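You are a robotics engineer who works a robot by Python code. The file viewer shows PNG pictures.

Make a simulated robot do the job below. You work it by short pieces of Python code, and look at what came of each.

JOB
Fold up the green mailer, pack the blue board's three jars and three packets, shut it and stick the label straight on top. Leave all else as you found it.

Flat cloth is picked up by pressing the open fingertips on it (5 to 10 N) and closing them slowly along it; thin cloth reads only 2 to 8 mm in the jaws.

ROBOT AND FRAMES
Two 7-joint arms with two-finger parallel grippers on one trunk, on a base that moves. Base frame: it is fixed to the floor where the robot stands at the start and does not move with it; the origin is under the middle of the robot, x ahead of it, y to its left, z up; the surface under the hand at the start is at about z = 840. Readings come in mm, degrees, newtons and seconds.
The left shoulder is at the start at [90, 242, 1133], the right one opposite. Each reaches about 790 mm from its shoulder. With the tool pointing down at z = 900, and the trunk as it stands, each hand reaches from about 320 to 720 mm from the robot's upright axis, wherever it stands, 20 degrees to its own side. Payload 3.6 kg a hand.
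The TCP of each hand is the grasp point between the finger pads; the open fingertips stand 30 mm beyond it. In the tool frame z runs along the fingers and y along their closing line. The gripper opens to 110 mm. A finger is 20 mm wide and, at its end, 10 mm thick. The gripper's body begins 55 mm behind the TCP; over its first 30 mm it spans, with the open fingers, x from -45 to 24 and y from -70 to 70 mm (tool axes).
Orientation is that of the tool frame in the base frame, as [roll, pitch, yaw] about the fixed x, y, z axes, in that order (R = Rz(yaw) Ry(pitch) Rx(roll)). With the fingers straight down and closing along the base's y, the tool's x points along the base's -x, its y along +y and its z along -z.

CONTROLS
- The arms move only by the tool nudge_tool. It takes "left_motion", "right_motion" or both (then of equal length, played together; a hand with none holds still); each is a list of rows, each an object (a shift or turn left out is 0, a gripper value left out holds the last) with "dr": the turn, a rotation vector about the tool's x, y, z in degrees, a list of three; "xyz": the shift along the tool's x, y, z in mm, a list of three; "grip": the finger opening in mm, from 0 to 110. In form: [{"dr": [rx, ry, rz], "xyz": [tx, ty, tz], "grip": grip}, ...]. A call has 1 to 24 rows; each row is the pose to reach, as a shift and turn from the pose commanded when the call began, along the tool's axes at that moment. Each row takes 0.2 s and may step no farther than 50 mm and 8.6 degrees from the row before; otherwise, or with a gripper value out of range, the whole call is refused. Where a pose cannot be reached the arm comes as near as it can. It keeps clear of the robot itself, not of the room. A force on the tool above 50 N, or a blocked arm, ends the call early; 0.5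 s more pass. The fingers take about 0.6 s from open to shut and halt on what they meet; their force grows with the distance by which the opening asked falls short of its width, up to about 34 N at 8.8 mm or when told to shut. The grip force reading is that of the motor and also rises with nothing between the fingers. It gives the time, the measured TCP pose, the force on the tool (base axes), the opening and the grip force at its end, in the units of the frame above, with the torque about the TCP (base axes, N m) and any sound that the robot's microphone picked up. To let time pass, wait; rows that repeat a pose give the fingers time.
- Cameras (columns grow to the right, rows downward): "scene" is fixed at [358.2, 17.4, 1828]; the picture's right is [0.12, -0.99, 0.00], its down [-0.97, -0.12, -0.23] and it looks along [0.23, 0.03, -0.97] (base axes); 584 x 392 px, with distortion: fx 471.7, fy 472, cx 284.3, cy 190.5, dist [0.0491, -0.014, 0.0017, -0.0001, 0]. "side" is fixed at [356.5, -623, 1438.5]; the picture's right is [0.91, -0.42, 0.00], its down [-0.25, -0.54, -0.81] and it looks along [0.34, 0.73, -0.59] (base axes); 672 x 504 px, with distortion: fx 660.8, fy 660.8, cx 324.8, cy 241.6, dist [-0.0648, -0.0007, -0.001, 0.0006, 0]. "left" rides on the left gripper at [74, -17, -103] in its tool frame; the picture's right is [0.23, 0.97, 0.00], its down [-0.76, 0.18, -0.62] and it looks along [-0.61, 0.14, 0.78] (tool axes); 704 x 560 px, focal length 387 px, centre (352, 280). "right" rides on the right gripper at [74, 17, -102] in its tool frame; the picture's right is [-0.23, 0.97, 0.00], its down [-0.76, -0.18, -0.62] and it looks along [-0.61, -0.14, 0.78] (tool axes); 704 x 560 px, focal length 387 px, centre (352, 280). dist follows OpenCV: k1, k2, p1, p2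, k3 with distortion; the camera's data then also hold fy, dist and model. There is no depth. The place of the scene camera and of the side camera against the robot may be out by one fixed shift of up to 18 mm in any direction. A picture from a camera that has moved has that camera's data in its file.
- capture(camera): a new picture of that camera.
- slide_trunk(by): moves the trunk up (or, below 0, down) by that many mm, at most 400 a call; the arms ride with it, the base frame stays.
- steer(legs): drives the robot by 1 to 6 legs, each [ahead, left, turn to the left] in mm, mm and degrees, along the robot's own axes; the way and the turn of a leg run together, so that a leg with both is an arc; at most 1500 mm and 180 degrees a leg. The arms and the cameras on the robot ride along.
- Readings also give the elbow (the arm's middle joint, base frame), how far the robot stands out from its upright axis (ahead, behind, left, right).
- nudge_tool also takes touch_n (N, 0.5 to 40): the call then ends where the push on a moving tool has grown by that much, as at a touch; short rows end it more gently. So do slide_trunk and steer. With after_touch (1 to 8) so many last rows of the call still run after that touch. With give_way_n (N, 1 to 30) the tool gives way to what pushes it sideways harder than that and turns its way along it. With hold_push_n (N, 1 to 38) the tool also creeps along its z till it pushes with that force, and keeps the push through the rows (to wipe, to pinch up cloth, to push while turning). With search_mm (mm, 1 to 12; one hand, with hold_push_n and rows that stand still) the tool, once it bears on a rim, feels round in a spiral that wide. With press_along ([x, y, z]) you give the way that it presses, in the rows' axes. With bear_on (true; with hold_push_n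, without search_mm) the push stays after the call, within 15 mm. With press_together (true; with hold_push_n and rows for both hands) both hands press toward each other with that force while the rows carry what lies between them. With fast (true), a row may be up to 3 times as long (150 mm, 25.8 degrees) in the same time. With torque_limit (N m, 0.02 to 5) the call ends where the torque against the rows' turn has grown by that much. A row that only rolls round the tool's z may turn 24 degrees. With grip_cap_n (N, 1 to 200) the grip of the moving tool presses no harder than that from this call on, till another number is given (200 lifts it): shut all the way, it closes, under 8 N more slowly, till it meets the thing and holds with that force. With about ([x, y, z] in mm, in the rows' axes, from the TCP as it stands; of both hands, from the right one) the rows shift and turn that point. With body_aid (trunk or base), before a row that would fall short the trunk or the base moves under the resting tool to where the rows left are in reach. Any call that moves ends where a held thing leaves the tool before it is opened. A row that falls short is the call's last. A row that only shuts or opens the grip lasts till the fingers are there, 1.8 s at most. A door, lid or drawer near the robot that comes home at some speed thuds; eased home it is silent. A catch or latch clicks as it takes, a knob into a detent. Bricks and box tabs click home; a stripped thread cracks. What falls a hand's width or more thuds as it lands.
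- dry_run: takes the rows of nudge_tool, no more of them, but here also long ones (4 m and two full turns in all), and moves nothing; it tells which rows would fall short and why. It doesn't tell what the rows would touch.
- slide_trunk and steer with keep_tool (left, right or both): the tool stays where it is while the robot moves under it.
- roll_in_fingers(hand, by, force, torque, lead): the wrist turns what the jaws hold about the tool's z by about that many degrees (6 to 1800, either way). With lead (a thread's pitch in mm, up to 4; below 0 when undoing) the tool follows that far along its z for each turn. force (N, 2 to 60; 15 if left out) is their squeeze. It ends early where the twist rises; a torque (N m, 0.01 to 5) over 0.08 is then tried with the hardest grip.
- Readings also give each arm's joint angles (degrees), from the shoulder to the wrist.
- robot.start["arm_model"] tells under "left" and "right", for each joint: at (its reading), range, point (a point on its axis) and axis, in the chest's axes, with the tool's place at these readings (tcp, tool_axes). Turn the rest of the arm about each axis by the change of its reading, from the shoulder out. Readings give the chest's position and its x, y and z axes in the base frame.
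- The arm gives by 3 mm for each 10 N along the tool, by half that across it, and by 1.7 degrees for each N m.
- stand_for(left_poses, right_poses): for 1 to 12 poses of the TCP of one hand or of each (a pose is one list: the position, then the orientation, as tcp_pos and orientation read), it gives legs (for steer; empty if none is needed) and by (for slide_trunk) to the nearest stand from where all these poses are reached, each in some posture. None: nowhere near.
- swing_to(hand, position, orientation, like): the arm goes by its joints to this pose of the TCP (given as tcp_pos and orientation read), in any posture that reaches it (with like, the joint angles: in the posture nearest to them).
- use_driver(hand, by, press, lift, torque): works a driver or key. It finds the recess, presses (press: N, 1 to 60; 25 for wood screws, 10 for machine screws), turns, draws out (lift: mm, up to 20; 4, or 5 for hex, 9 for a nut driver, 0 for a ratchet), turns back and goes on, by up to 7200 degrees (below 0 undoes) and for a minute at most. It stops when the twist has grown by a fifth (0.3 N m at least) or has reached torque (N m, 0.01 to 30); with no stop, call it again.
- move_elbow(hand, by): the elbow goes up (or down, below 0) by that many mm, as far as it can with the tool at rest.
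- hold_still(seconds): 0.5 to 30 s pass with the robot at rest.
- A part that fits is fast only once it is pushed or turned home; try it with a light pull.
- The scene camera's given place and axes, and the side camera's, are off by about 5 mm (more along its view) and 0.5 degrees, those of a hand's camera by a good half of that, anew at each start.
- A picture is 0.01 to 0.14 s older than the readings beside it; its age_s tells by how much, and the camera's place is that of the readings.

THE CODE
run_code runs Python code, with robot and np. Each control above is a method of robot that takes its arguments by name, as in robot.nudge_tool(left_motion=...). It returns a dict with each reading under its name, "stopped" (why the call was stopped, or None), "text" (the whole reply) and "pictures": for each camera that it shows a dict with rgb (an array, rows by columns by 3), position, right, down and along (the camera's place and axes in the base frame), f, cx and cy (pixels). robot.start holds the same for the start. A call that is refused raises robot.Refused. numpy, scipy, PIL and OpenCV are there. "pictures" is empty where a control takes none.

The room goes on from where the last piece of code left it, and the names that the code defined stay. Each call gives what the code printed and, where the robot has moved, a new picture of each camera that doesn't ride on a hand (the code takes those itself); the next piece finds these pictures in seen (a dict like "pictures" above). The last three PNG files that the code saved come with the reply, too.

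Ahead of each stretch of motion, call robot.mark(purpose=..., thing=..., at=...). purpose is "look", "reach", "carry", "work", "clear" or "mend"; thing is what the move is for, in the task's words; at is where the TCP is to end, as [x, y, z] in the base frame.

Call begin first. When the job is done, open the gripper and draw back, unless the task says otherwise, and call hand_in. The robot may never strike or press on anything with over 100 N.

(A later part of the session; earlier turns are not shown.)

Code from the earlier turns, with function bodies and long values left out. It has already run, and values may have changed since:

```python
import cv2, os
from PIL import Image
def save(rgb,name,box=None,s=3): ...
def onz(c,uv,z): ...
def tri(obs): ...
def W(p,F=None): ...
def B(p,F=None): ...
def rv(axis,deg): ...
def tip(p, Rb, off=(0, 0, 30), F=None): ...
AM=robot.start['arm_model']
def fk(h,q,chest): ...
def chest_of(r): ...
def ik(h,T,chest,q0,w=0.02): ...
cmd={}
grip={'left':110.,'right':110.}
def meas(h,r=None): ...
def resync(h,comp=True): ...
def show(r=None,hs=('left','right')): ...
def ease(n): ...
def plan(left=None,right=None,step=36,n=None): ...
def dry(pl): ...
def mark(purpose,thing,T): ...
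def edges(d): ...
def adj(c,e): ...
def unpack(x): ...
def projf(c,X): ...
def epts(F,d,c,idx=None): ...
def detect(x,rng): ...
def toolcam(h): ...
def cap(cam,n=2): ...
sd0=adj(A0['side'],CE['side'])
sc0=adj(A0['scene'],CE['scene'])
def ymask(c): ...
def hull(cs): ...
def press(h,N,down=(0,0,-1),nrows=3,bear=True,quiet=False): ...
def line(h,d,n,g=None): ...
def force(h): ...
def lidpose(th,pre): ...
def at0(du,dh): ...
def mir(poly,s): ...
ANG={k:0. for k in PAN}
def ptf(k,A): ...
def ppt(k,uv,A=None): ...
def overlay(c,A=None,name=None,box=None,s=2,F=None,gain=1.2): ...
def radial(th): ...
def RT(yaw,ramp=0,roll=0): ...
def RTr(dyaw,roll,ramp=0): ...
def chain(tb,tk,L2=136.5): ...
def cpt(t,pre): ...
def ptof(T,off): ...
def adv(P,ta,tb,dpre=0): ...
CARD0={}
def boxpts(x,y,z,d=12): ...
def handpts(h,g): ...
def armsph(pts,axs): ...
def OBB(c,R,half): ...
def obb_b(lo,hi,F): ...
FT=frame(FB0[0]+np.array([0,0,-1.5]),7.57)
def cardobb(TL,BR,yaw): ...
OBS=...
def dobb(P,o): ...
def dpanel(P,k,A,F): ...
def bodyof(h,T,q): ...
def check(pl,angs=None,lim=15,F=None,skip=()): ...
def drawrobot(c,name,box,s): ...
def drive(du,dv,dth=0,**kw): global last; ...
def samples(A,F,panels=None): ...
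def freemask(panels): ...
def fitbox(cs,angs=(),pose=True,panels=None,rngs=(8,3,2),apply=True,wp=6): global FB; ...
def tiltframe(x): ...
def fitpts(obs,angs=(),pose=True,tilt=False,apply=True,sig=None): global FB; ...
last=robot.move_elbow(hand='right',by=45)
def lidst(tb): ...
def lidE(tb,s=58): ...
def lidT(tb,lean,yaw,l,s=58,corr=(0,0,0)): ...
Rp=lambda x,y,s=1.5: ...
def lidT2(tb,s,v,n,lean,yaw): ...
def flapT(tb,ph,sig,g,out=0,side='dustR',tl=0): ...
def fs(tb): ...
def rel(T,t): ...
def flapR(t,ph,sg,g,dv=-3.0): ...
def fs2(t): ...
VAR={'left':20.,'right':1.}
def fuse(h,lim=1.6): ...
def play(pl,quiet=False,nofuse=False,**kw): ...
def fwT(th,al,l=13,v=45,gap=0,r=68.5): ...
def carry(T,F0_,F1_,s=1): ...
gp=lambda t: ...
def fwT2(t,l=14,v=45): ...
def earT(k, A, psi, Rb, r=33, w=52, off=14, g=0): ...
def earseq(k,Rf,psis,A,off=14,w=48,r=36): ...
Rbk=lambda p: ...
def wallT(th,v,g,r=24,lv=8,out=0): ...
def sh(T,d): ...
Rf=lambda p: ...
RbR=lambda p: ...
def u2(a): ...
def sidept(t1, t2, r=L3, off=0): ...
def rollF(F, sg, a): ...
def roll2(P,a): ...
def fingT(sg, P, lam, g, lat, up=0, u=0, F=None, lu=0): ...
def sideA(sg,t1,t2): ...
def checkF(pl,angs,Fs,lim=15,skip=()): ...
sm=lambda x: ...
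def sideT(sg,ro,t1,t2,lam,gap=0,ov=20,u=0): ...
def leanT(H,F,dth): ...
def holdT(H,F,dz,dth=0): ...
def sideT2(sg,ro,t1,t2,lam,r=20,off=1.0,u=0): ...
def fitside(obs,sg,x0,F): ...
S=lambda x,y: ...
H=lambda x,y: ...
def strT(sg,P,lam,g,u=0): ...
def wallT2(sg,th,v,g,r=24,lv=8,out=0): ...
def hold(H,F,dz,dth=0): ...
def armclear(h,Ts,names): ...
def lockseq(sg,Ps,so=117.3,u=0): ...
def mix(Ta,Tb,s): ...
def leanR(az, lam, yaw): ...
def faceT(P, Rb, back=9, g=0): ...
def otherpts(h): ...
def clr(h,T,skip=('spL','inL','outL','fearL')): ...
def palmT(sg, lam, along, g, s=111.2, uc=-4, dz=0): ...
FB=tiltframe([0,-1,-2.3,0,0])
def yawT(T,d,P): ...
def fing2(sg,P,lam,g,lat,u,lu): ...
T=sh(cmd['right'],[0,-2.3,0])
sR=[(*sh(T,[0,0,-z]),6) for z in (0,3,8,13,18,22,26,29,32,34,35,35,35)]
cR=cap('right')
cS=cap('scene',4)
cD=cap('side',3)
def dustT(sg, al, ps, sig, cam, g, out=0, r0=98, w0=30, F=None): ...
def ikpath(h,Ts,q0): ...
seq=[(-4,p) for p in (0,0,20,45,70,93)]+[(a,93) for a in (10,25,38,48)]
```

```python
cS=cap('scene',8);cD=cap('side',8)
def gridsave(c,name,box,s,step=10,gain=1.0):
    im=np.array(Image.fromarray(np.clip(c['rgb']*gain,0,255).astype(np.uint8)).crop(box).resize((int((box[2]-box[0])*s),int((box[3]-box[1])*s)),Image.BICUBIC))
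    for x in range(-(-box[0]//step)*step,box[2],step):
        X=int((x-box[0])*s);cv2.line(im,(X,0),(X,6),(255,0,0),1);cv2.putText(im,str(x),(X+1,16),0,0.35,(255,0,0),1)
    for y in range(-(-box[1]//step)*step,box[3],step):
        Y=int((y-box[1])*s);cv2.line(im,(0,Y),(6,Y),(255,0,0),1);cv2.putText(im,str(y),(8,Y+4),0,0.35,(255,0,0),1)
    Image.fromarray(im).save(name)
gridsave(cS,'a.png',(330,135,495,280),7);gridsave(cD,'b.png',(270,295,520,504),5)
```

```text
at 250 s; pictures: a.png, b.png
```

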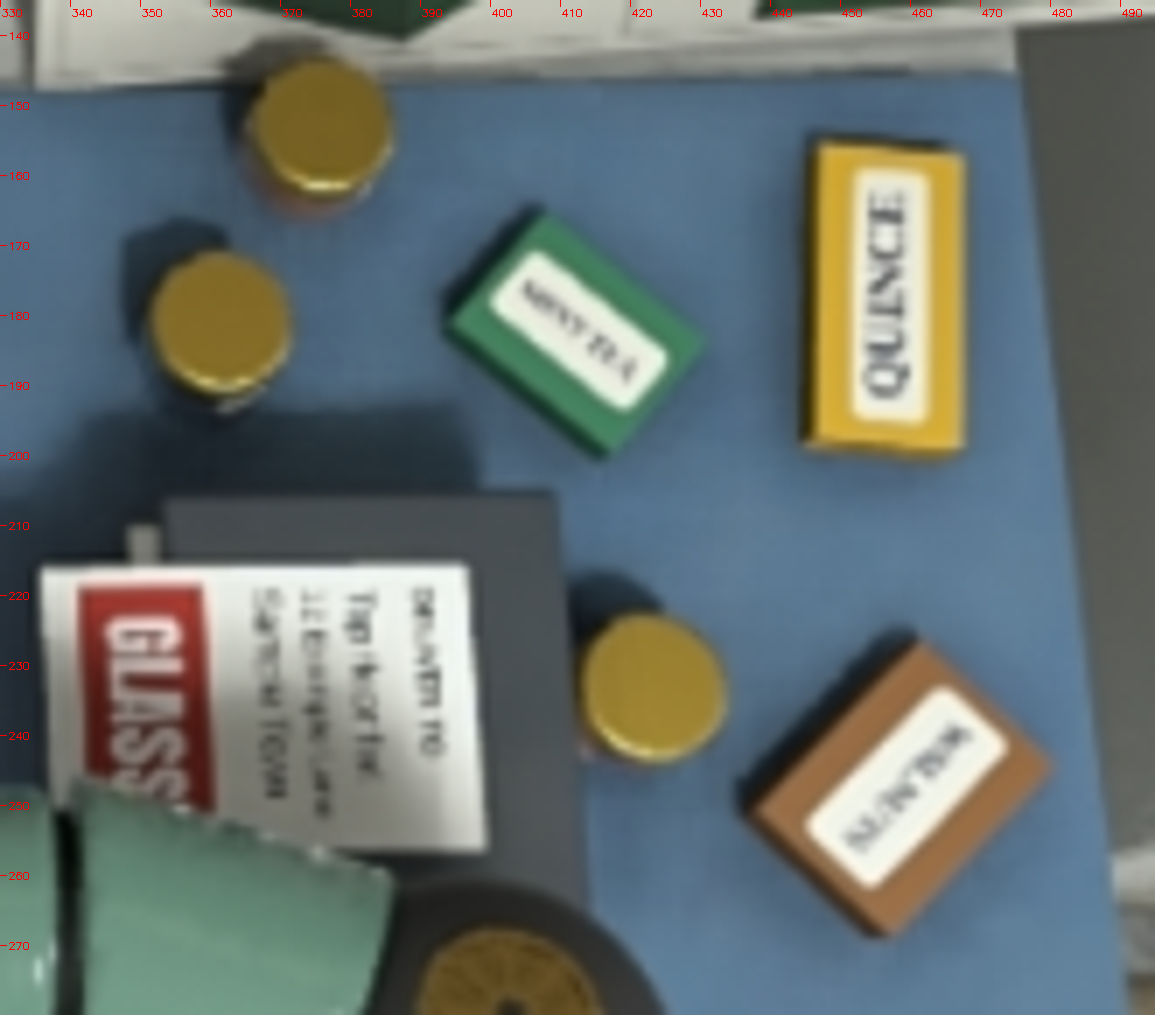

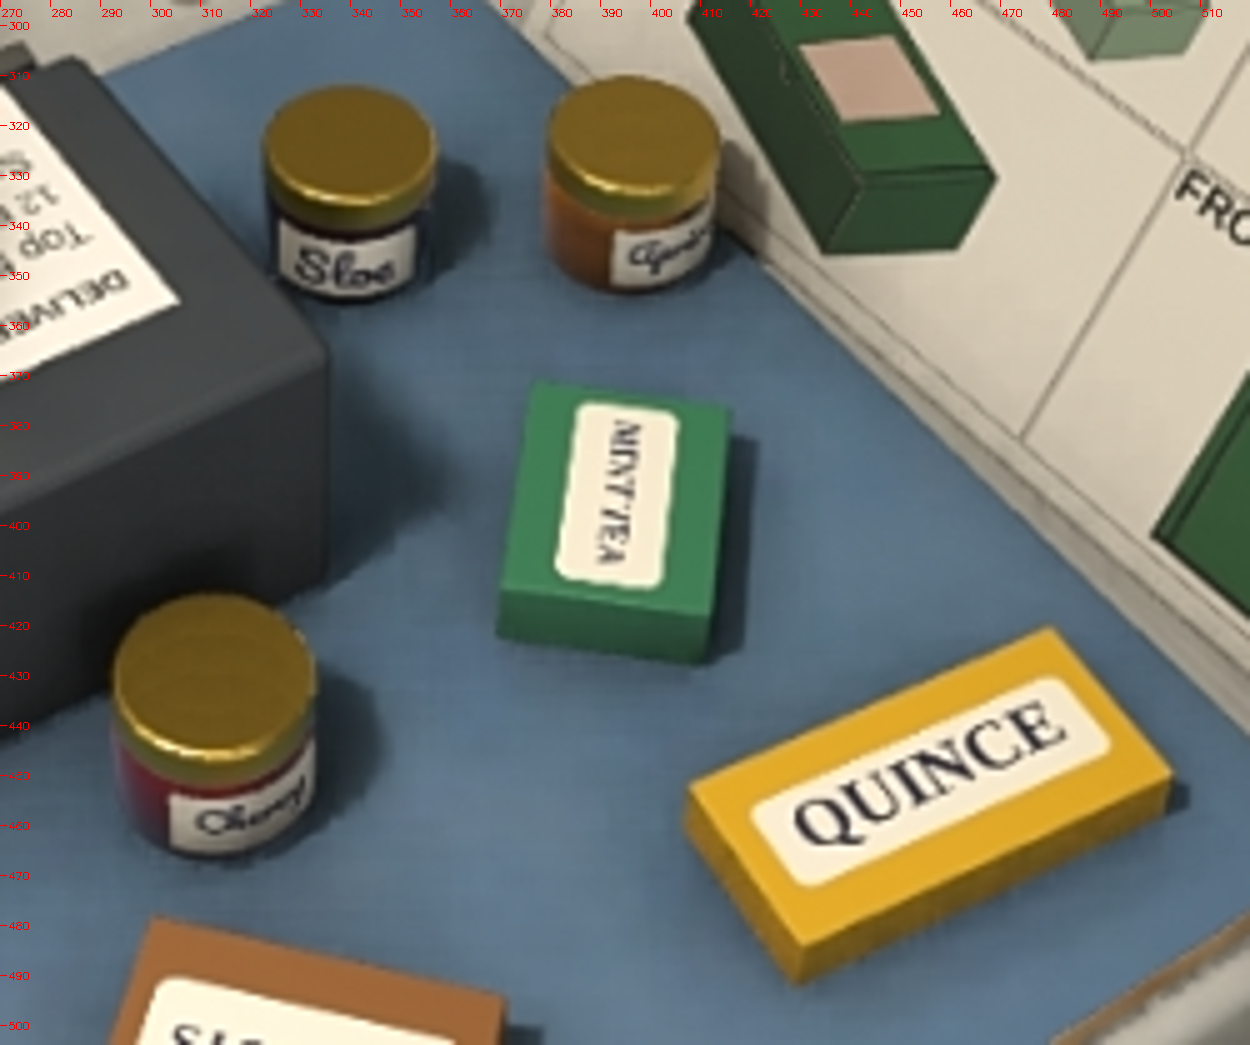

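```python
Sx=lambda x,y:np.array([x,y])/7+[330,135];Dx=lambda x,y:np.array([x,y])/5+[270,295]
P={'mint':[((543,211),(732,408)),((706,343),(711,612)),((609,454),(500,592)),((448,321),(533,380))],
'quince':[((819,141),(1054,626)),((965,154),(1174,771)),((965,452),(806,943)),((813,440),(689,786))],
'wal':[((922,640),(507,997)),((1054,767),None),((886,935),None),((752,810),(153,916))],
'sloe':[((222,320),(349,144))],'apricot':[((324,123),(633,135))],'cherry':[((654,685),(214,673))]}
for k,v in P.items():
    for a,b in v:
        if b: X,e=tri([(cS,Sx(*a)),(cD,Dx(*b))]);print(k,B(X,FT),e)
zt=FT[0][2]
# heights from vertical edges in the side picture
def hgt(top,bot,hb=5):
    Xb=onz(cD,Dx(*bot),zt+hb);hs=np.arange(5,70,.1);e=[np.linalg.norm(projf(cD,Xb+[0,0,h-hb])[0]-Dx(*top)) for h in hs];return B(Xb,FT),round(hs[int(np.argmin(e))],1)
print('mint',hgt((711,612),(704,664)),hgt((500,592),(496,637)));print('quince',hgt((806,943),(799,985)),hgt((1174,771),(1165,808)))
print('board',[B(tri([(cS,Sx(1020,73)),(cD,np.array([1083,930])/2)])[0],FT)])
for k,w,hh in(('sloe',(263,437,144),43),('cherry',(114,316,673),43),('apricot',(547,720,135),43)): print(k,'dia',np.linalg.norm(onz(cD,Dx(w[0],w[2]),zt+hh)-onz(cD,Dx(w[1],w[2]),zt+hh)))
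```

```text
mint [  98.2 -470.8   28.6] [0.0, 0.0]
mint [  57.1 -514.7   30.7] [0.4, 0.4]
mint [  24.7 -484.7   27.3] [0.1, 0.1]
mint [  65.  -440.4   28.9] [0.1, 0.1]
quince [ 118.8 -554.3   26.8] [0.3, 0.3]
quince [ 113.2 -595.8   28.8] [0.6, 0.6]
quince [  23.9 -586.6   29.3] [0.5, 0.5]
quince [  28.7 -544.4   26.3] [0.5, 0.5]
wal [ -31.9 -567.1   32.4] [0.0, 0.0]
wal [ -78.9 -515.5   30.2] [0.4, 0.4]
sloe [  61.  -370.8   48.3] [0.3, 0.3]
apricot [ 119.9 -403.6   48. ] [0.4, 0.4]
cherry [ -46.2 -485.3   49.4] [0.0, 0.0]
mint (array([  62.2, -509.9,    5. ]), np.float64(22.5)) (array([  28.4, -480. ,    5. ]), np.float64(20.2))
quince (array([  29.6, -582.2,    5. ]), np.float64(19.3)) (array([ 120.3, -590.8,    5. ]), np.float64(17.4))
board [array([ 144. , -622.2,   10.2])]
sloe dia 41.37468735836957
cherry dia 40.58113915859258
apricot dia 41.36389738760085
at 250 s; pictures: none, as the robot has not moved
```

```python
wc=np.array([B(onz(cS,Sx(*p),zt+31),FT) for p,_ in P['wal']]);print(wc,wc.mean(0),[np.linalg.norm(wc[i]-wc[i-1]).round(1) for i in range(4)])
gridsave(sc0,'a.png',(290,0,584,165),4,20);gridsave(cS,'b.png',(290,0,584,165),4,20)
im=np.hstack([sd0['rgb'][90:504,330:672],cD['rgb'][90:504,330:672]]);save(im,'c.png',s=2)
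print(CARD0 if not isinstance(CARD0,dict) else {k:B(v,FT) for k,v in CARD0.items()})
```

```text
[[ -31.6 -567.7   31. ]
 [ -68.2 -600.7   31. ]
 [-114.5 -548.9   31. ]
 [ -79.4 -515.1   31. ]] [ -73.4 -558.1   31. ] [np.float64(71.0), np.float64(49.2), np.float64(69.5), np.float64(48.7)]
{'TL': array([ 298.4, -265.7,  240.1]), 'BL': array([ 163.5, -267.5,    6.6]), 'BR': array([ 162.5, -626.9,    9.7])}
at 250 s; pictures: a.png, b.png, c.png
```

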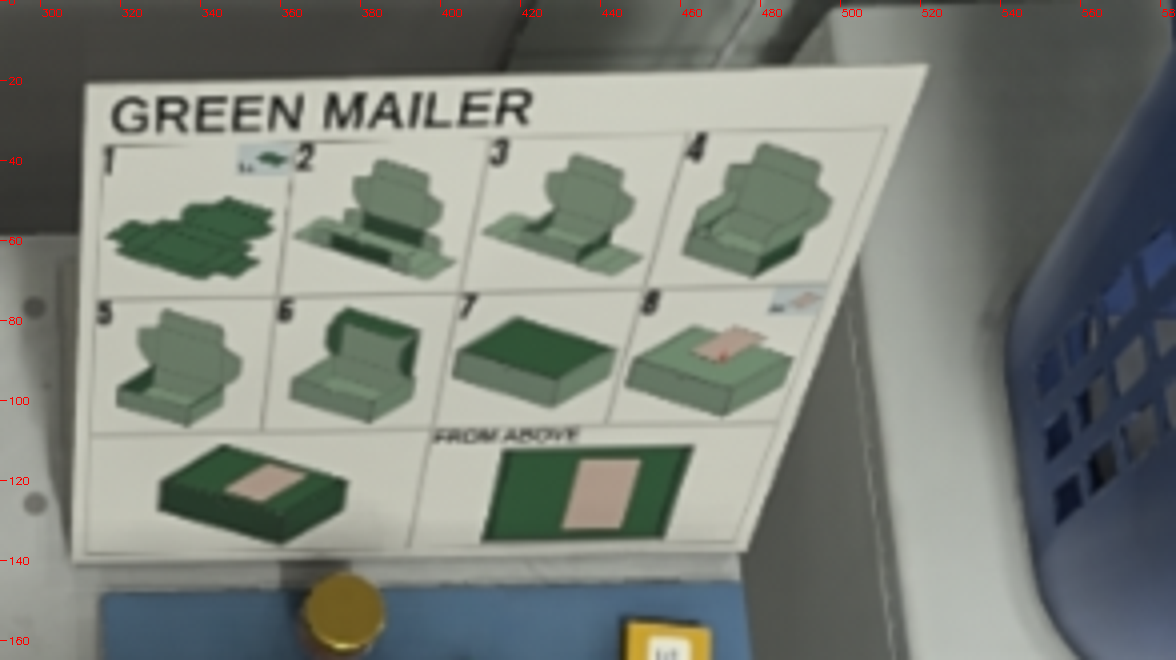

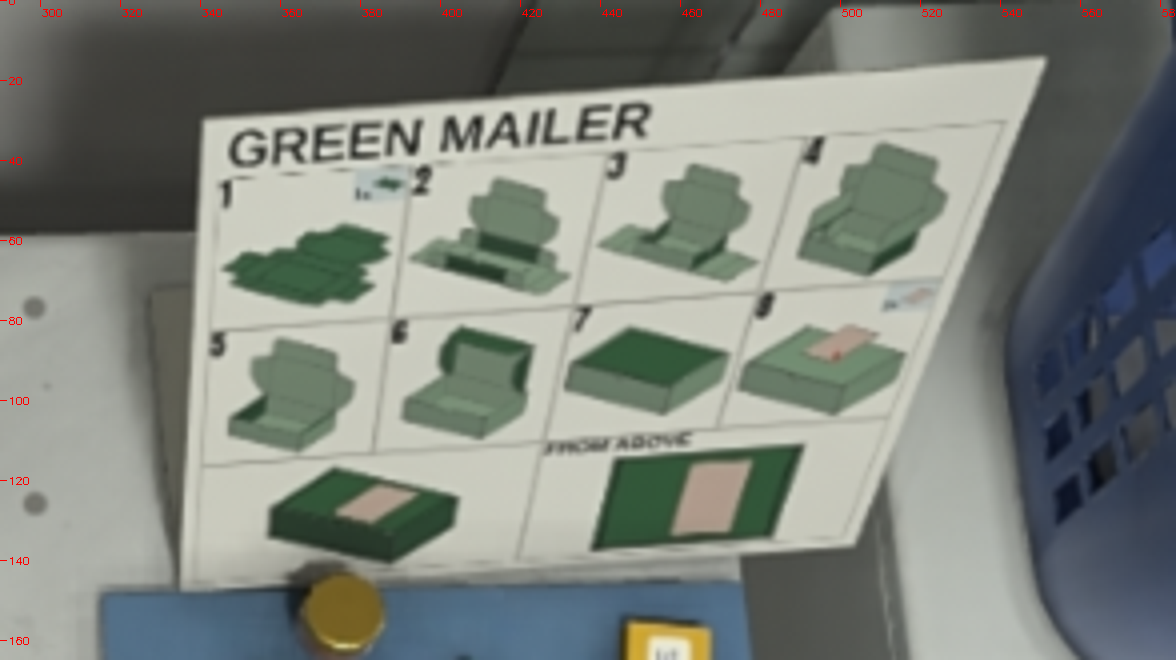

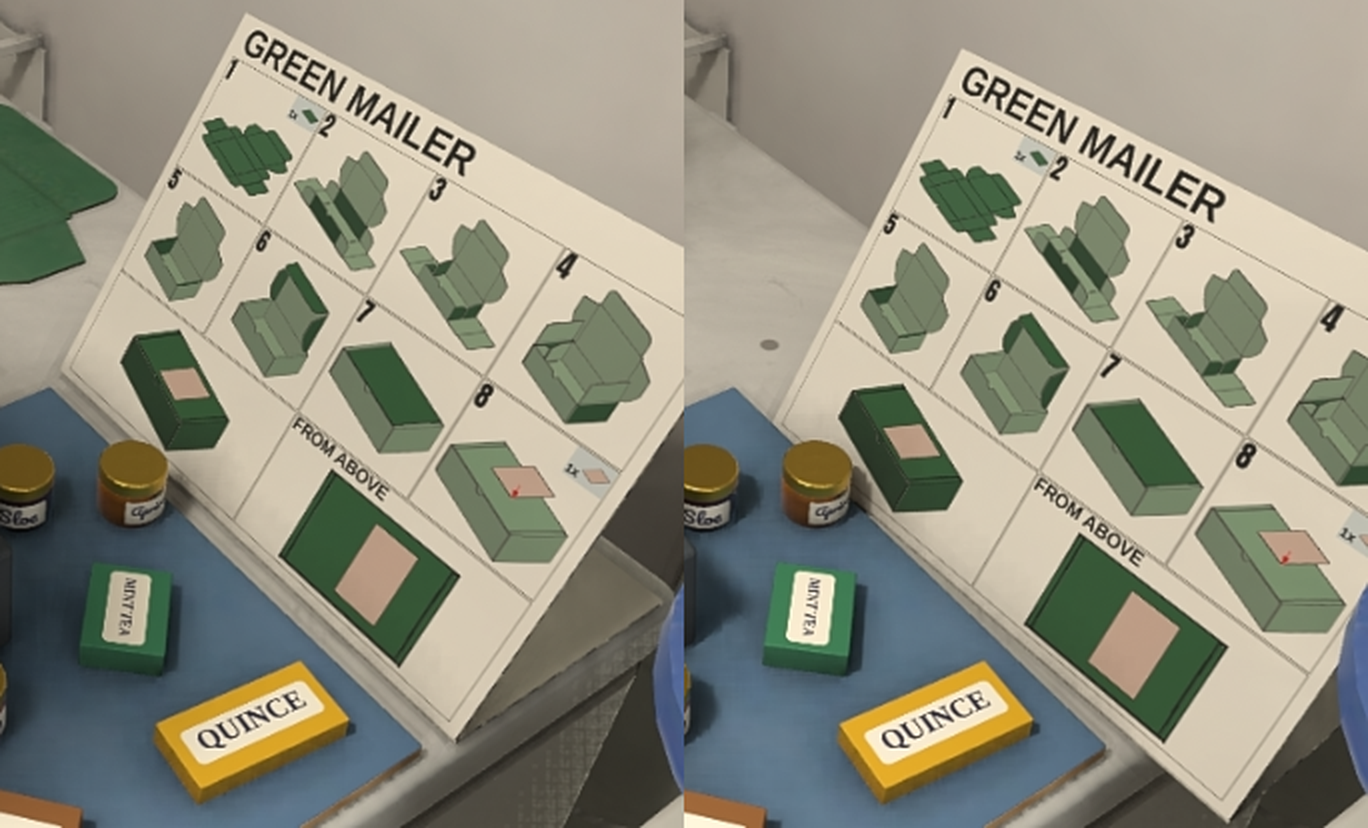

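```python
import inspect
cs=cap('scene',3);cd=cap('side',3)
save(cs['rgb'],'a.png',s=2);save(cd['rgb'],'b.png',s=2)
save(sc0['rgb'],'c.png',box=(290,0,584,170),s=4.5)
show()
print(OBS.keys());print(ANG);print(FT,FB)
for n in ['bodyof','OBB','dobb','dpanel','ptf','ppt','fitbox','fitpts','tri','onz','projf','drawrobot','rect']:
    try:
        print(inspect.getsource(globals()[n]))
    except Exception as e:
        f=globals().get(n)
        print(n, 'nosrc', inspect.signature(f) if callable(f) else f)
```

```text
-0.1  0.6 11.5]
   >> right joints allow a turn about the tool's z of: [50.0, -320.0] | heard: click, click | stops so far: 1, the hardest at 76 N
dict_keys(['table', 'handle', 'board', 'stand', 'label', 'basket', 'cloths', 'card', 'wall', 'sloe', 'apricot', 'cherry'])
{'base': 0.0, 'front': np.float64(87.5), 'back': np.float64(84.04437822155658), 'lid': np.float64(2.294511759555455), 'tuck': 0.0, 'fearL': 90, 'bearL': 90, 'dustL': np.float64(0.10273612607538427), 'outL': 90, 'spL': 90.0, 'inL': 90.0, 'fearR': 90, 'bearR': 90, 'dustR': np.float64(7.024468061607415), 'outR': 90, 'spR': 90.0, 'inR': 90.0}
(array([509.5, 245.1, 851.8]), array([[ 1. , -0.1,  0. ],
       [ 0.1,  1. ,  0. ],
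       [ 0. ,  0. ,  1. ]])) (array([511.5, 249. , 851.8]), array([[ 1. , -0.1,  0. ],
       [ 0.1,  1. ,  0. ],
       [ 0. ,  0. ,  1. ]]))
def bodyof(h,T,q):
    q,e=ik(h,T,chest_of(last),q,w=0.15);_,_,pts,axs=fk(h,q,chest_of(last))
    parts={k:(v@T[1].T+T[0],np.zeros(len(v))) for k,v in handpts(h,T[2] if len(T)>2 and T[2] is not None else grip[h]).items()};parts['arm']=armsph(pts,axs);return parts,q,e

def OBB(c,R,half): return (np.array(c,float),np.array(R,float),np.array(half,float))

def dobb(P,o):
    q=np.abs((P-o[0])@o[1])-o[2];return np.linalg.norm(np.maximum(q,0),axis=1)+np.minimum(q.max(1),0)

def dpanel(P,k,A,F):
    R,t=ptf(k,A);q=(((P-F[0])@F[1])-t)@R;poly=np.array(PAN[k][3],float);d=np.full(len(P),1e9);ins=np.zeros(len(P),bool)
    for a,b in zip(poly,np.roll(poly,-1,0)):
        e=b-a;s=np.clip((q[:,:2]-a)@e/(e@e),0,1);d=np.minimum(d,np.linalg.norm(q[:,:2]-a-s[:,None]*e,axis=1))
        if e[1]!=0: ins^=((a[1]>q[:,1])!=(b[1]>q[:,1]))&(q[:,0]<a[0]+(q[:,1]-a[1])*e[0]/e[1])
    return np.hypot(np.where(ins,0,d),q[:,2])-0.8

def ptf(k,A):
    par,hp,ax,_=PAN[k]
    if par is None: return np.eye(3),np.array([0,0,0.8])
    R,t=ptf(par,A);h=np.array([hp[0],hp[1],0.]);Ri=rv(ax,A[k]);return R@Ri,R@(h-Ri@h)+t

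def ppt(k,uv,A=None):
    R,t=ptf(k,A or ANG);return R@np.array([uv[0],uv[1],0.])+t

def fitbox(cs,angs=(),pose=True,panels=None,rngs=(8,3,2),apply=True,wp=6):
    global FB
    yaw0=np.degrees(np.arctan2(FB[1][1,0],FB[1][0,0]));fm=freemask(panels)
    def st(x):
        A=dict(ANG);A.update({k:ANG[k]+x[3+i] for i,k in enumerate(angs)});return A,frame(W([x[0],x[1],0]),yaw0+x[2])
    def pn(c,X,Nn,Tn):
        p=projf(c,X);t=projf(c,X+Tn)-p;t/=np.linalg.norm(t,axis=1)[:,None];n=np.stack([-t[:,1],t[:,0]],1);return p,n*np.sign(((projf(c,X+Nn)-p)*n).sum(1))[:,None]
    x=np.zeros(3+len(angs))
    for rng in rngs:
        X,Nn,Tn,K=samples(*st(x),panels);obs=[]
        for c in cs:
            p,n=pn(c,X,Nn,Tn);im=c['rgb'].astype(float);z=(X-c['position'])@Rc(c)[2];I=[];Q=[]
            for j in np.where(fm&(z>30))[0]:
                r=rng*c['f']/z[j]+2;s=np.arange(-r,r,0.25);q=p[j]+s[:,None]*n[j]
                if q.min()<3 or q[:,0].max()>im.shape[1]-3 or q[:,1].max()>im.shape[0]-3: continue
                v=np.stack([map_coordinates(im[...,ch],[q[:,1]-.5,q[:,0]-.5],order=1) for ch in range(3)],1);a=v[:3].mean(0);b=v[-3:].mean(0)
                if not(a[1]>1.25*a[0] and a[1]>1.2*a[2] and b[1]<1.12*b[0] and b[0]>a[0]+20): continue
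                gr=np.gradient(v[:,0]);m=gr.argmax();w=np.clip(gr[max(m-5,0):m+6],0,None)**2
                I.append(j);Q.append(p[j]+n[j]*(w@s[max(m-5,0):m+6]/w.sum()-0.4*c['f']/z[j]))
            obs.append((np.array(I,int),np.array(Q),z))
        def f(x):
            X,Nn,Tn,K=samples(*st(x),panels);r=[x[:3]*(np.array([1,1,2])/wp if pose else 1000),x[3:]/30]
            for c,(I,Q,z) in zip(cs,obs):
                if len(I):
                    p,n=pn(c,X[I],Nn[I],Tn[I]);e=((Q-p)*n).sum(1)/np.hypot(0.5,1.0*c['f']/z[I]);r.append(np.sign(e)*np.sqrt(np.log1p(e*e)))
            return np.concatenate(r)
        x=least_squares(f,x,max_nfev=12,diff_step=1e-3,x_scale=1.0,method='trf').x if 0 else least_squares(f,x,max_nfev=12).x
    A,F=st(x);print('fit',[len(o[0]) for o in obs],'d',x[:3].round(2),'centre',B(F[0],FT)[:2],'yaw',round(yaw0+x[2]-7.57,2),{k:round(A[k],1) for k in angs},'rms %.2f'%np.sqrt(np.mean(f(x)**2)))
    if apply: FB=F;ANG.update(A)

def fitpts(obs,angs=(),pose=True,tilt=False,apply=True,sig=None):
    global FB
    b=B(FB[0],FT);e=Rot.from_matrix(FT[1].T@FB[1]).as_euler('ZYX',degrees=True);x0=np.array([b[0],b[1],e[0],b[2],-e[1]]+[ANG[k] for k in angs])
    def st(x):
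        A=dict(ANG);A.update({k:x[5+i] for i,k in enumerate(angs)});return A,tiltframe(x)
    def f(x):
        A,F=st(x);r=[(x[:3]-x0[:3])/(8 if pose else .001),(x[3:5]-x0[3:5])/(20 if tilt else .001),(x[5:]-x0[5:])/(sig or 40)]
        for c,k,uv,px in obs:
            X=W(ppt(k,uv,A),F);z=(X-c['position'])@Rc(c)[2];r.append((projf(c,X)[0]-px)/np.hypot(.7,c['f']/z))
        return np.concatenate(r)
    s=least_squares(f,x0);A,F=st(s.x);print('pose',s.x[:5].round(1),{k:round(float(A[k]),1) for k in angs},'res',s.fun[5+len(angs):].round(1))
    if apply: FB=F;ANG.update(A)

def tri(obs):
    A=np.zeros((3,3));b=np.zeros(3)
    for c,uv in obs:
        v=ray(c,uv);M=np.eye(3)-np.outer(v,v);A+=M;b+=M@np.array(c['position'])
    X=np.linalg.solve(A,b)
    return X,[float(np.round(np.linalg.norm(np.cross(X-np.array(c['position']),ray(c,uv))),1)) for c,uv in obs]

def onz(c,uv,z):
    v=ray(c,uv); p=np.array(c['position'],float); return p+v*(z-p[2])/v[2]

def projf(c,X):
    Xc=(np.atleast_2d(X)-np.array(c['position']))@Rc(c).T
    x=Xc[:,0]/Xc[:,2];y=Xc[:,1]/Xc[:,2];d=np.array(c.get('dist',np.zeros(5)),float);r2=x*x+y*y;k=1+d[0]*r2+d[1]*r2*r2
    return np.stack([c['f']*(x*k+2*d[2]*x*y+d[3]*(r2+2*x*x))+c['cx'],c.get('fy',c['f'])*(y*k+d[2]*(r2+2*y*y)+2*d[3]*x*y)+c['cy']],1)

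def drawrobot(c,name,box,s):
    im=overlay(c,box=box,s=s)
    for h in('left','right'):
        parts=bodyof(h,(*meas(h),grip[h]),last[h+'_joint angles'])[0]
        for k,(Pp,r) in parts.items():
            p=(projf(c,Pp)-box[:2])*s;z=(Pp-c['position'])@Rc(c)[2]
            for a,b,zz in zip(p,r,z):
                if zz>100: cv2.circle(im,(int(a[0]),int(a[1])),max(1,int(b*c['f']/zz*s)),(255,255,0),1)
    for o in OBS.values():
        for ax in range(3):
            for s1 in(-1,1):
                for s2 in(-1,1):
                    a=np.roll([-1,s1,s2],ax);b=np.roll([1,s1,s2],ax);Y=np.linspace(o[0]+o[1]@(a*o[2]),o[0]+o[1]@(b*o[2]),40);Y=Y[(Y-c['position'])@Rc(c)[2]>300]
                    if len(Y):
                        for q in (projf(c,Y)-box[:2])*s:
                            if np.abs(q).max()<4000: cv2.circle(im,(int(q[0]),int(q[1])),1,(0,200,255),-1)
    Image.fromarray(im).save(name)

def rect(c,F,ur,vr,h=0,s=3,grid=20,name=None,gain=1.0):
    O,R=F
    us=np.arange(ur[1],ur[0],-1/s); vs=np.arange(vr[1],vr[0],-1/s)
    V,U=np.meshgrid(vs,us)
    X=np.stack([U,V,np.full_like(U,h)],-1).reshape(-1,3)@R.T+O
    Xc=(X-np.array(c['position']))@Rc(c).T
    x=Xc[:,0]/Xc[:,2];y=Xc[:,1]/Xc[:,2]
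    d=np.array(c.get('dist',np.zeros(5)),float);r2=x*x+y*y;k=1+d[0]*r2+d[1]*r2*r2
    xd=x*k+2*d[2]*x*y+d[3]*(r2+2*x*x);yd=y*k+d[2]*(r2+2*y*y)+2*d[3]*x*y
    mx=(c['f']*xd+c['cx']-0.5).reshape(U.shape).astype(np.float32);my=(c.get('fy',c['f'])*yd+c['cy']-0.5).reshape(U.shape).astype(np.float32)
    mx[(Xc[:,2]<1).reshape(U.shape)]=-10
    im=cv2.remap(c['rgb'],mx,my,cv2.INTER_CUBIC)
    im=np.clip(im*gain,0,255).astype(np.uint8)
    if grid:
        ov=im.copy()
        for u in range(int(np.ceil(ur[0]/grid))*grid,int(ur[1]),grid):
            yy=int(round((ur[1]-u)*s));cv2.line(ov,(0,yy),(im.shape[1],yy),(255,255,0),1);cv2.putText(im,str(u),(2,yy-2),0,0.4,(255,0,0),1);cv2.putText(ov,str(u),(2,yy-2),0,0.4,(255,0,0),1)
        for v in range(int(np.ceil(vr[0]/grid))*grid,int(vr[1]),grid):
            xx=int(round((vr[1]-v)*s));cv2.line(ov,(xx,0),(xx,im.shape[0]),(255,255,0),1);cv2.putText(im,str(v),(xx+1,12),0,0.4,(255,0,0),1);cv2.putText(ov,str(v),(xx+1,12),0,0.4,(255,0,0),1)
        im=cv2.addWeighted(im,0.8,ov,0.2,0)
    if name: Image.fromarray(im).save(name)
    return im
at 250 s; pictures: a.png, b.png, c.png
```

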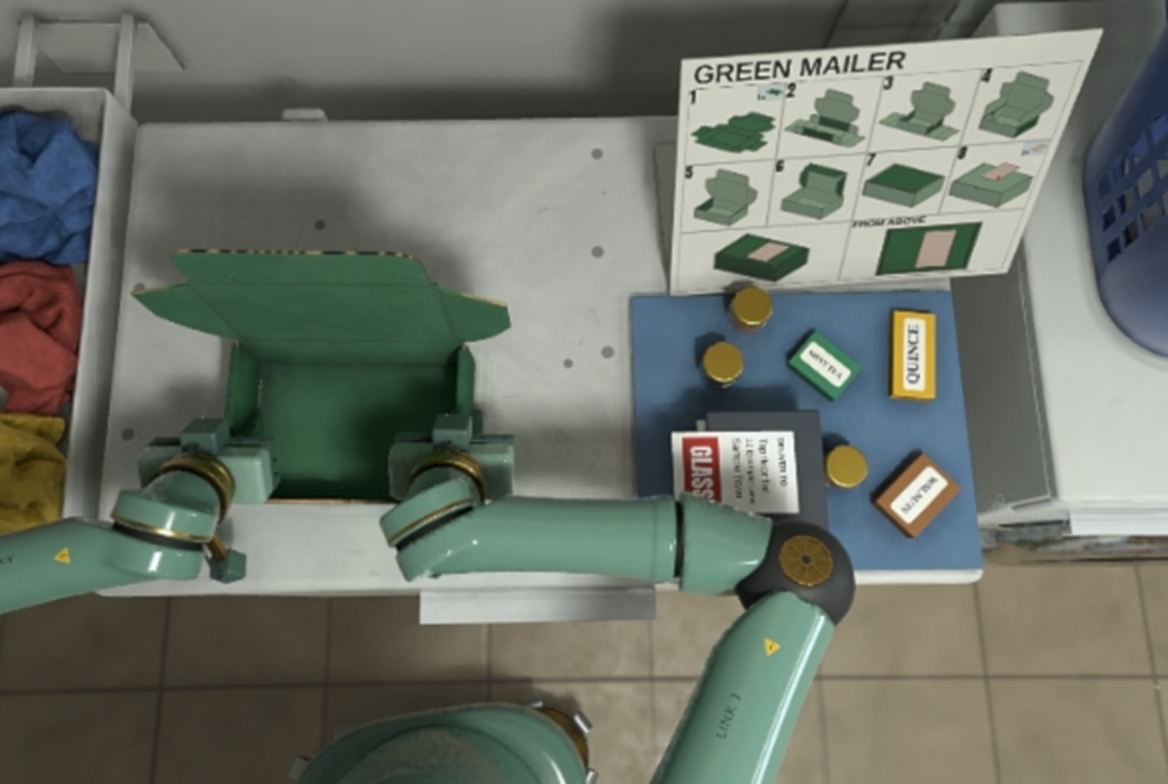

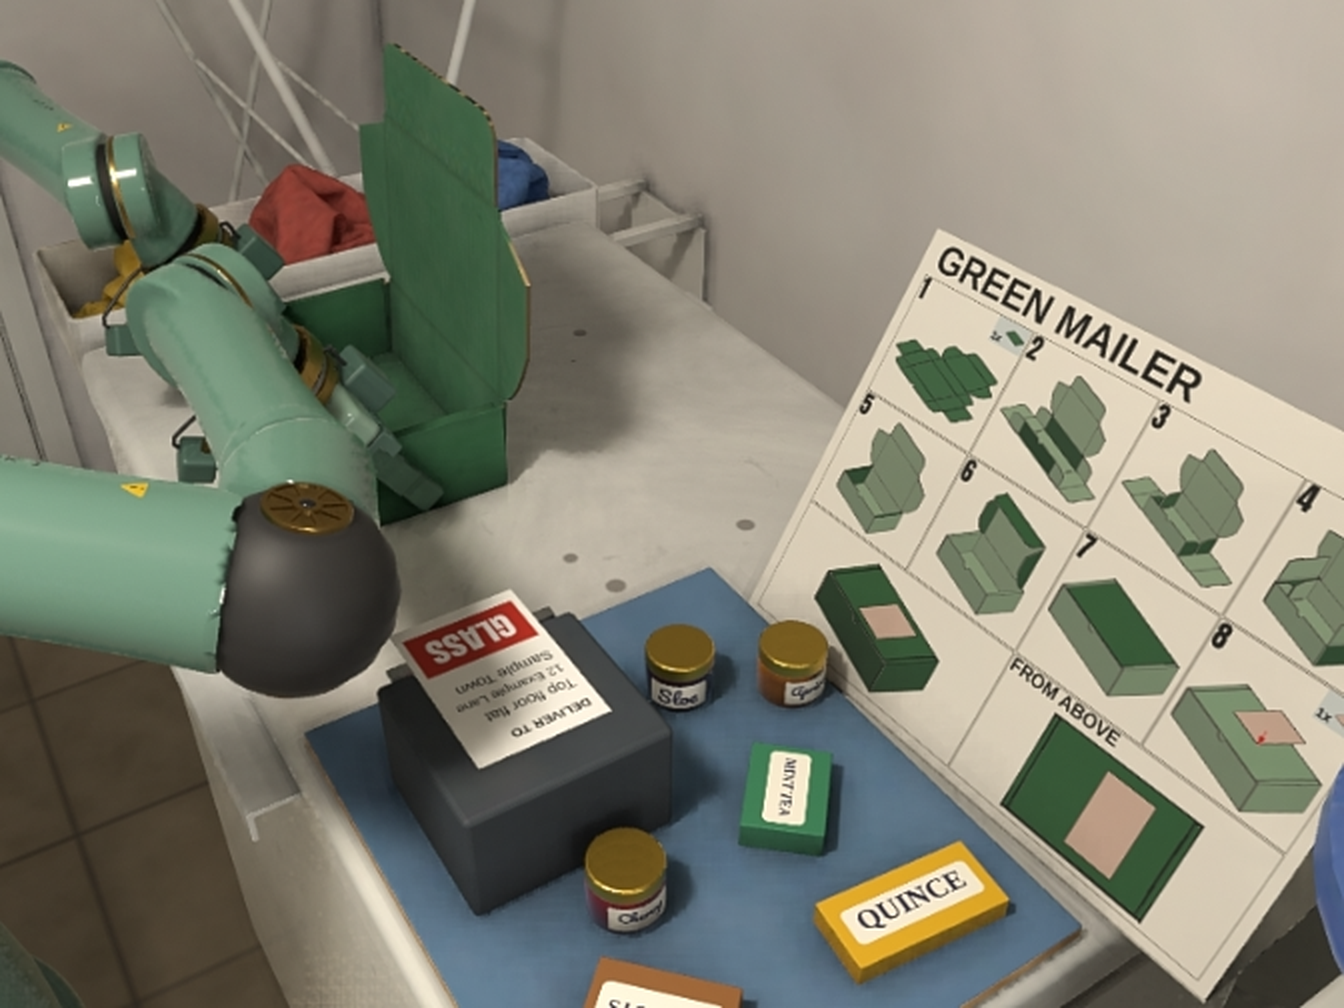

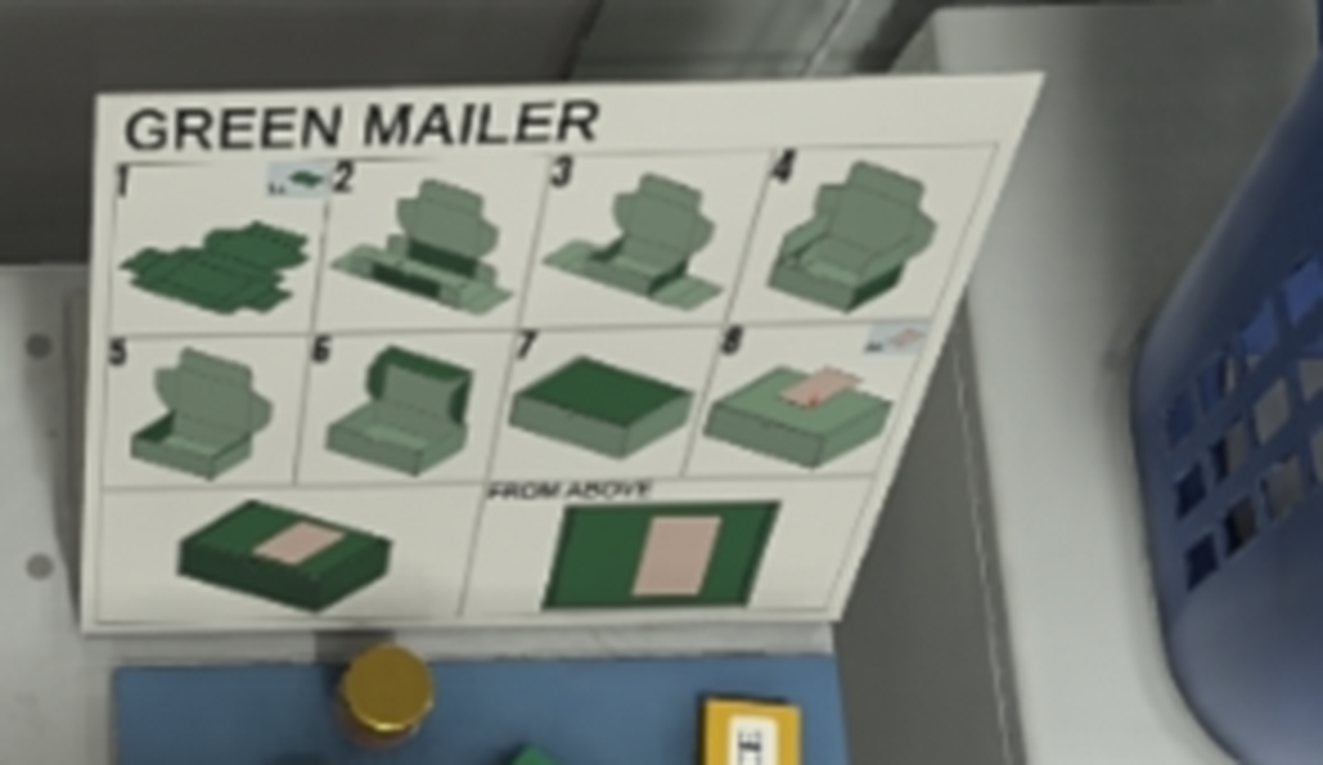

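```python
show()
for k,o in OBS.items(): print(k,B(o[0],FT).round(0),o[2].round(0))
print(grip,VAR)
print(last['text'])
```

```text
t 250.1 stopped: None
   left tip [  9.1 112.4  12.4] z [0.58, 0.0, -0.82] F [ 2.1  4.3 11.8] w 9.1 gf 12.7 q [90, 26, -93, 109, 70, -93, 108] dcmd [-1.7  3.7  5.4]
   right tip [  15.  -113.4   13.5] z [0.58, -0.0, -0.81] F [ 1.7 -3.6 29.1] w 9.5 gf 11.9 q [83, 42, -87, 122, 72, -108, 124] dcmd [-0.1  0.6 11.5]
   >> right joints allow a turn about the tool's z of: [50.0, -320.0] | heard: click, click | stops so far: 1, the hardest at 76 N
table [ 100. -183. -400.] [258. 449. 400.]
handle [-174. -178.  -34.] [ 18. 120.  16.]
board [   1. -458.    2.] [146. 174.   2.]
stand [ -52. -394.   43.] [64. 60. 43.]
label [ -56. -369.   84.] [39. 58.  4.]
basket [121. 380. -41.] [279. 100.  59.]
cloths [120. 378.  38.] [260.  72.  38.]
card [ 226. -500.  123.] [  6. 181. 136.]
wall [485. 150.  50.] [  15. 1050.  850.]
sloe [  58. -367.   25.] [22. 22. 25.]
apricot [ 117. -399.   25.] [22. 22. 25.]
cherry [ -48. -482.   25.] [22. 22. 25.]
{'left': 0, 'right': 6} {'left': 1.5, 'right': 1.25}
time: 250.1
left_tcp_pos: [491.4, 359.9, 888.7]
left_orientation: [179.9, 35.3, -173.9]
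left_contact_force: [1.6, 4.5, 11.8]
left_mean force: [1.95, 4.43, 11.91]
left_torque: [0.01, 0.52, -0.11]
left_width: 9.1
left_gripper_force: 12.7
left_joint angles: [89.6, 25.7, -92.9, 108.7, 70.5, -93.2, 107.8]
left_elbow: [251.7, 603.0, 1071.0]
right_tcp_pos: [521.0, 136.2, 889.6]
right_orientation: [-179.9, 35.7, -174.2]
right_contact_force: [2.1, -3.4, 29.1]
right_mean force: [2.2, -4.63, 27.51]
right_torque: [-0.22, 0.67, 0.02]
right_width: 9.5
right_gripper_force: 11.9
right_joint angles: [82.6, 42.4, -86.6, 122.3, 72.3, -108.1, 123.9]
right_elbow: [404.8, -162.9, 1052.0]
right joints allow a turn about the tool's z of: [50.0, -320.0]
trunk travel left (down, up): [-250.0, 513.0]
robot x, y, heading: [-20.0, 166.8, 14.9]
stands out: [571.0, 327.0, 408.0, 493.0]
chest position: [45.9, 185.6, 1136.3]
chest axes: [[0.9473, 0.2539, -0.1952], [-0.2589, 0.9659, -0.0005], [0.1884, 0.051, 0.9808]]
heard: click, click
stops so far: 1, the hardest at 76 N
at 250 s; pictures: none, as the robot has not moved
```

```python
def dirR(az,dip,roll=0):
    # hand points along azimuth az (0:+u, 90:+v), dip degrees below level; roll 0 = camera on top
    z=np.r_[u2(az)*np.cos(np.radians(dip)),-np.sin(np.radians(dip))];x=np.array([0,0,1.])-z*z[2];x/=np.linalg.norm(x)
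    R=np.stack([x,np.cross(z,x),z],1);return R@rv([0,0,1],roll)
def tob(c,yaw,half): return OBB(W([c[0],c[1],c[2]],FT),FT[1]@rv([0,0,1],yaw),half)
OBS['mint']=tob((61.2,-477.7,15),47.3,(30,22.5,10));OBS['quince']=tob((71.1,-570.3,15),-6,(45,21,9));OBS['walnuts']=tob((-73.4,-558.1,16),-48,(35,24.5,11))
# blue basket on the neighbouring machine
for px in [(543,90),(550,130),(565,165),(548,60),(560,30)]:
    print(px,[B(onz(cs,px,FT[0][2]+h),FT).round(0) for h in(0,100)])
for nm,px in dict(TL=(341,30),TR=(551.5,14)).items(): print(nm,B(onz(cs,px,FT[0][2]+240),FT).round(0))
for nm,px in dict(BL=(335,147.5),BR=(503,136)).items(): print(nm,B(onz(cs,px,FT[0][2]+6),FT).round(0))
print('BR tri',[B(tri([(cs,(503,136)),(cd,(601.5,497))])[0],FT)],tri([(cs,(503,136)),(cd,(601.5,497))])[1])
print('TL tri',[B(tri([(cs,(341,30)),(cd,(469,114.5))])[0],FT)],tri([(cs,(341,30)),(cd,(469,114.5))])[1])
q0=last['right_joint angles'];ch=chest_of(last)
for az in(-25,-35):
  for dip in(20,30,40):
    for roll in(0,90,-90,180):
        T=tip((205,-705,60),dirR(az,dip,roll),F=FT);best=None
        for qq in(q0,[60,20,-60,30,0,0,0],[60,20,-60,30,60,-40,60]):
            q,e=ik('right',T,ch,qq)
            if best is None or e<best[1]-.5: best=(q,e)
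        pts=fk('right',best[0],ch)[2]
        print(az,dip,roll,'err %.0f'%best[1],best[0].round(0),'wrist %.0f'%np.linalg.norm(pts[5]-pts[1]))
```

```text
(543, 90) [array([ 273., -786.,    0.]), array([ 227., -727.,  100.])]
(550, 130) [array([ 180., -788.,   -0.]), array([ 143., -729.,  100.])]
(565, 165) [array([ 102., -808.,   -0.]), array([  73., -746.,  100.])]
(548, 60) [array([ 345., -806.,    0.]), array([ 291., -745.,  100.])]
(560, 30) [array([ 419., -843.,    0.]), array([ 357., -778.,  100.])]
TL [ 281. -316.  240.]
TR [ 302. -677.  240.]
BL [ 147. -325.    6.]
BR [ 166. -684.    6.]
BR tri [array([ 164.2, -681.4,   11.8])] [0.2, 0.2]
TL tri [array([ 280.2, -315.9,  240.1])] [0.6, 0.6]
-25 20 0 err 0 [ 80.  60. -90.  27. -44.   4. -37.] wrist 597
-25 20 90 err 0 [ 83.  60. -98.  27. -11.   3.  26.] wrist 597
-25 20 -90 err 0 [ 69.  58. -54.  27.  91. -11.  79.] wrist 597
-25 20 180 err 0 [  86.   59. -107.   27.   29.    3.   82.] wrist 597
-25 30 0 err 2 [  88.   52. -108.   11.  -40.   22.  -38.] wrist 603
-25 30 90 err 2 [  80.   53.  -56.   13.   98.  -27. -107.] wrist 603
-25 30 -90 err 2 [ 81.  52. -57.  12. 100. -27.  72.] wrist 603
-25 30 180 err 2 [ 81.  52. -58.  12. 100. -27. -18.] wrist 603
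-25 40 0 err 16 [  93.   52. -112.   11.  -56.   33.  -28.] wrist 603
-25 40 90 err 16 [ 89.  52. -83.  11. 113. -36. -97.] wrist 603
-25 40 -90 err 16 [ 85.  52. -58.  11.  91. -39.  84.] wrist 603
-25 40 180 err 16 [ 90.  52. -94.  11. 123. -35.  -8.] wrist 603
-35 20 0 err 0 [ 100.   54. -145.   34.    9.  -13.  -38.] wrist 591
-35 20 90 err 0 [ 100.   54. -145.   34.    9.  -13.   52.] wrist 591
-35 20 -90 err 0 [ 70.  58. -59.  34.  26. -19. 155.] wrist 591
-35 20 180 err 0 [ 84.  59. -97.  34.  24. -16.  93.] wrist 591
-35 30 0 err 0 [  87.   55.  -92.   24.   79.  -22. -144.] wrist 599
-35 30 90 err 0 [ 86.  55. -88.  23.  77. -23. -55.] wrist 599
-35 30 -90 err 0 [ 82.  55. -73.  23.  69. -25. 122.] wrist 600
-35 30 180 err 0 [ 84.  55. -82.  23.  74. -24.  33.] wrist 600
-35 40 0 err 12 [  89.   50.  -84.   12.   95.  -36. -164.] wrist 603
-35 40 90 err 12 [ 89.  50. -78.  11.  90. -36. -74.] wrist 603
-35 40 -90 err 12 [ 85.  49. -51.  11.  68. -39. 105.] wrist 603
-35 40 180 err 12 [ 90.  50. -90.  11. 100. -35.  16.] wrist 603
at 250 s; pictures: none, as the robot has not moved
```

```python
OBS['bbasket']=tob((260,-900,100),0,(190,140,110))
resync('left',comp=False);resync('right',comp=False)
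def unload(h,d=(0,0,0)):
    p,R=meas(h);return (p+FB[1]@np.array(d,float),R)
# left waiting pose
for out in(40,70):
    T=dustT(1,-3.7,0,60,-1,30,out);print(B(T[0]+T[1][:,2]*30),(FB[1].T@T[1]).round(2).tolist())
Lw=dustT(1,-3.7,0,60,-1,30,70)
L0=unload('left',(0,0,1));R0_=unload('right',(0,0,1))
def cardpose(az,dip,roll,dv=0,back=0,h=66):
    Rb=dirR(az,dip,roll);c=np.array([164+(h-9)*np.tan(np.radians(30)),-683+dv,h]);a=c+10*np.r_[u2(az-90),0]
    return tip(a+Rb[:,2]*(20-back),Rb,F=FT)
for roll in(90,-90):
    wl=[(*sh(L0,(-3,0,25)),26),(*sh(L0,(-12,5,85)),30),(*tip((20,190,190),mix((L0[0],FB[1].T@L0[1],0),(L0[0],FB[1].T@Lw[1],0),.6)[1]),30),Lw]
    C0=cardpose(-35,17,roll,-9);Cb=cardpose(-35,17,roll,-12,70)
    wr=[(*sh(R0_,(-3,0,25)),26),(*sh(R0_,(-12,-5,90)),26),(*tip((30,-330,185),mix((R0_[0],FB[1].T@R0_[1],0),(R0_[0],FB[1].T@C0[1],0),.45)[1]),10),(*sh(Cb,(-25,40,45)),0),(*Cb,0),(*C0,0)]
    pl=plan(wl,wr);check(pl);dry(pl)
    qs,es=ikpath('right',pl['right'],last['right_joint angles']);print(qs[::3].round(0))
```

```text
[ 89.2 154.  201.3] [[-0.03, 1.0, -0.06], [0.87, 0.0, -0.5], [-0.5, -0.06, -0.86]]
[ 90.8 169.  227.2] [[-0.03, 1.0, -0.06], [0.87, 0.0, -0.5], [-0.5, -0.06, -0.86]]
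CHECK n=24: left/f+/table 15@0; left/f+/base 13@0; left/f+/fearL 4@0; left/f+/bearL 4@0; left/f+/outL 3@0; left/f+/spL 3@0; left/f+/inL 8@0; left/f-/table 15@0; left/f-/base 13@0; left/f-/fearL 6@0; left/f-/bearL 6@0; left/f-/outL 7@0; left/f-/spL 2@0; left/f-/inL 2@0; left/body/fearL 8@0; left/body/outL 5@0; left/body/spL 4@0; left/body/inL 5@0; right/f+/fearR 8@0; right/f+/bearR 8@0; right/f+/outR 9@0; right/f+/spR 4@0; right/f+/inR 4@0; right/f-/fearR 8@0; right/f-/bearR 8@0; right/f-/outR 6@0; right/f-/spR 7@0; right/f-/inR 12@0; right/body/fearR 11@0; right/body/outR 8@0; right/body/spR 8@0; right/body/inR 8@0; right/f+/card 3@23; right/f-/card 8@23; left/IK -5@23 {'left': [112, 2, -64, 13, 147, -133, -30], 'right': [82, 58, -95, 29, 7, -14, 18]}
DRY: every row is in reach
[[  84.   42.  -86.  123.   75. -109.  124.]
 [  97.   44.  -84.  128.   94. -119.  129.]
 [ 105.   55.  -84.  130.  104. -129.  113.]
 [ 102.   71.  -80.  131.   92. -125.   81.]
 [  97.   83.  -81.  124.   69. -103.   49.]
 [  92.   89.  -86.  110.   46.  -76.   26.]
 [  87.   85.  -91.   89.   23.  -52.   18.]
 [  81.   71.  -93.   55.    8.  -29.   22.]]
CHECK n=27: left/f+/table 14@0; left/f+/base 12@0; left/f+/fearL 4@0; left/f+/bearL 4@0; left/f+/outL 2@0; left/f+/spL 2@0; left/f+/inL 8@0; left/f-/table 14@0; left/f-/base 12@0; left/f-/fearL 5@0; left/f-/bearL 5@0; left/f-/outL 7@0; left/f-/spL 1@0; left/f-/inL 1@0; left/body/fearL 7@0; left/body/outL 4@0; left/body/spL 4@0; left/body/inL 5@0; right/f+/fearR 8@0; right/f+/bearR 8@0; right/f+/outR 9@0; right/f+/spR 4@0; right/f+/inR 4@0; right/f-/fearR 8@0; right/f-/bearR 8@0; right/f-/outR 6@0; right/f-/spR 7@0; right/f-/inR 12@0; right/body/fearR 11@0; right/body/outR 8@0; right/body/spR 7@0; right/body/inR 8@0; right/IK -41@21; right/f+/card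 8@26; right/f-/card 3@26; left/IK -5@26 {'left': [112, 2, -64, 13, 147, -133, -30], 'right': [64, 53, -34, 30, 16, -16, 143]}
DRY: right hand would fall short: row 18, 19, 20, 21, 22, 23, 24 (row 18: joint 3, 7 at its end (1 is at the shoulder); short by 28.0 mm and 5.0 degrees; another posture of the arm reaches the last pose; with body_aid the robot looks for a place from which the rows are in reach)
[[  84.   42.  -86.  123.   75. -109.  124.]
 [  96.   45.  -83.  129.   92. -118.  131.]
 [  97.   56.  -79.  136.   87. -116.  142.]
 [  94.   75.  -75.  140.   75. -102.  143.]
 [  90.   89.  -76.  138.   59.  -84.  148.]
 [  88.   96.  -81.  127.   43.  -69.  159.]
 [ 113.   94. -109.  110.   33.  -57.  170.]
 [ 147.   90. -145.   88.   39.  -40.  170.]
 [  45.   61.  -23.   55.   14.  -30.  158.]]
at 250 s; pictures: scene, side
```

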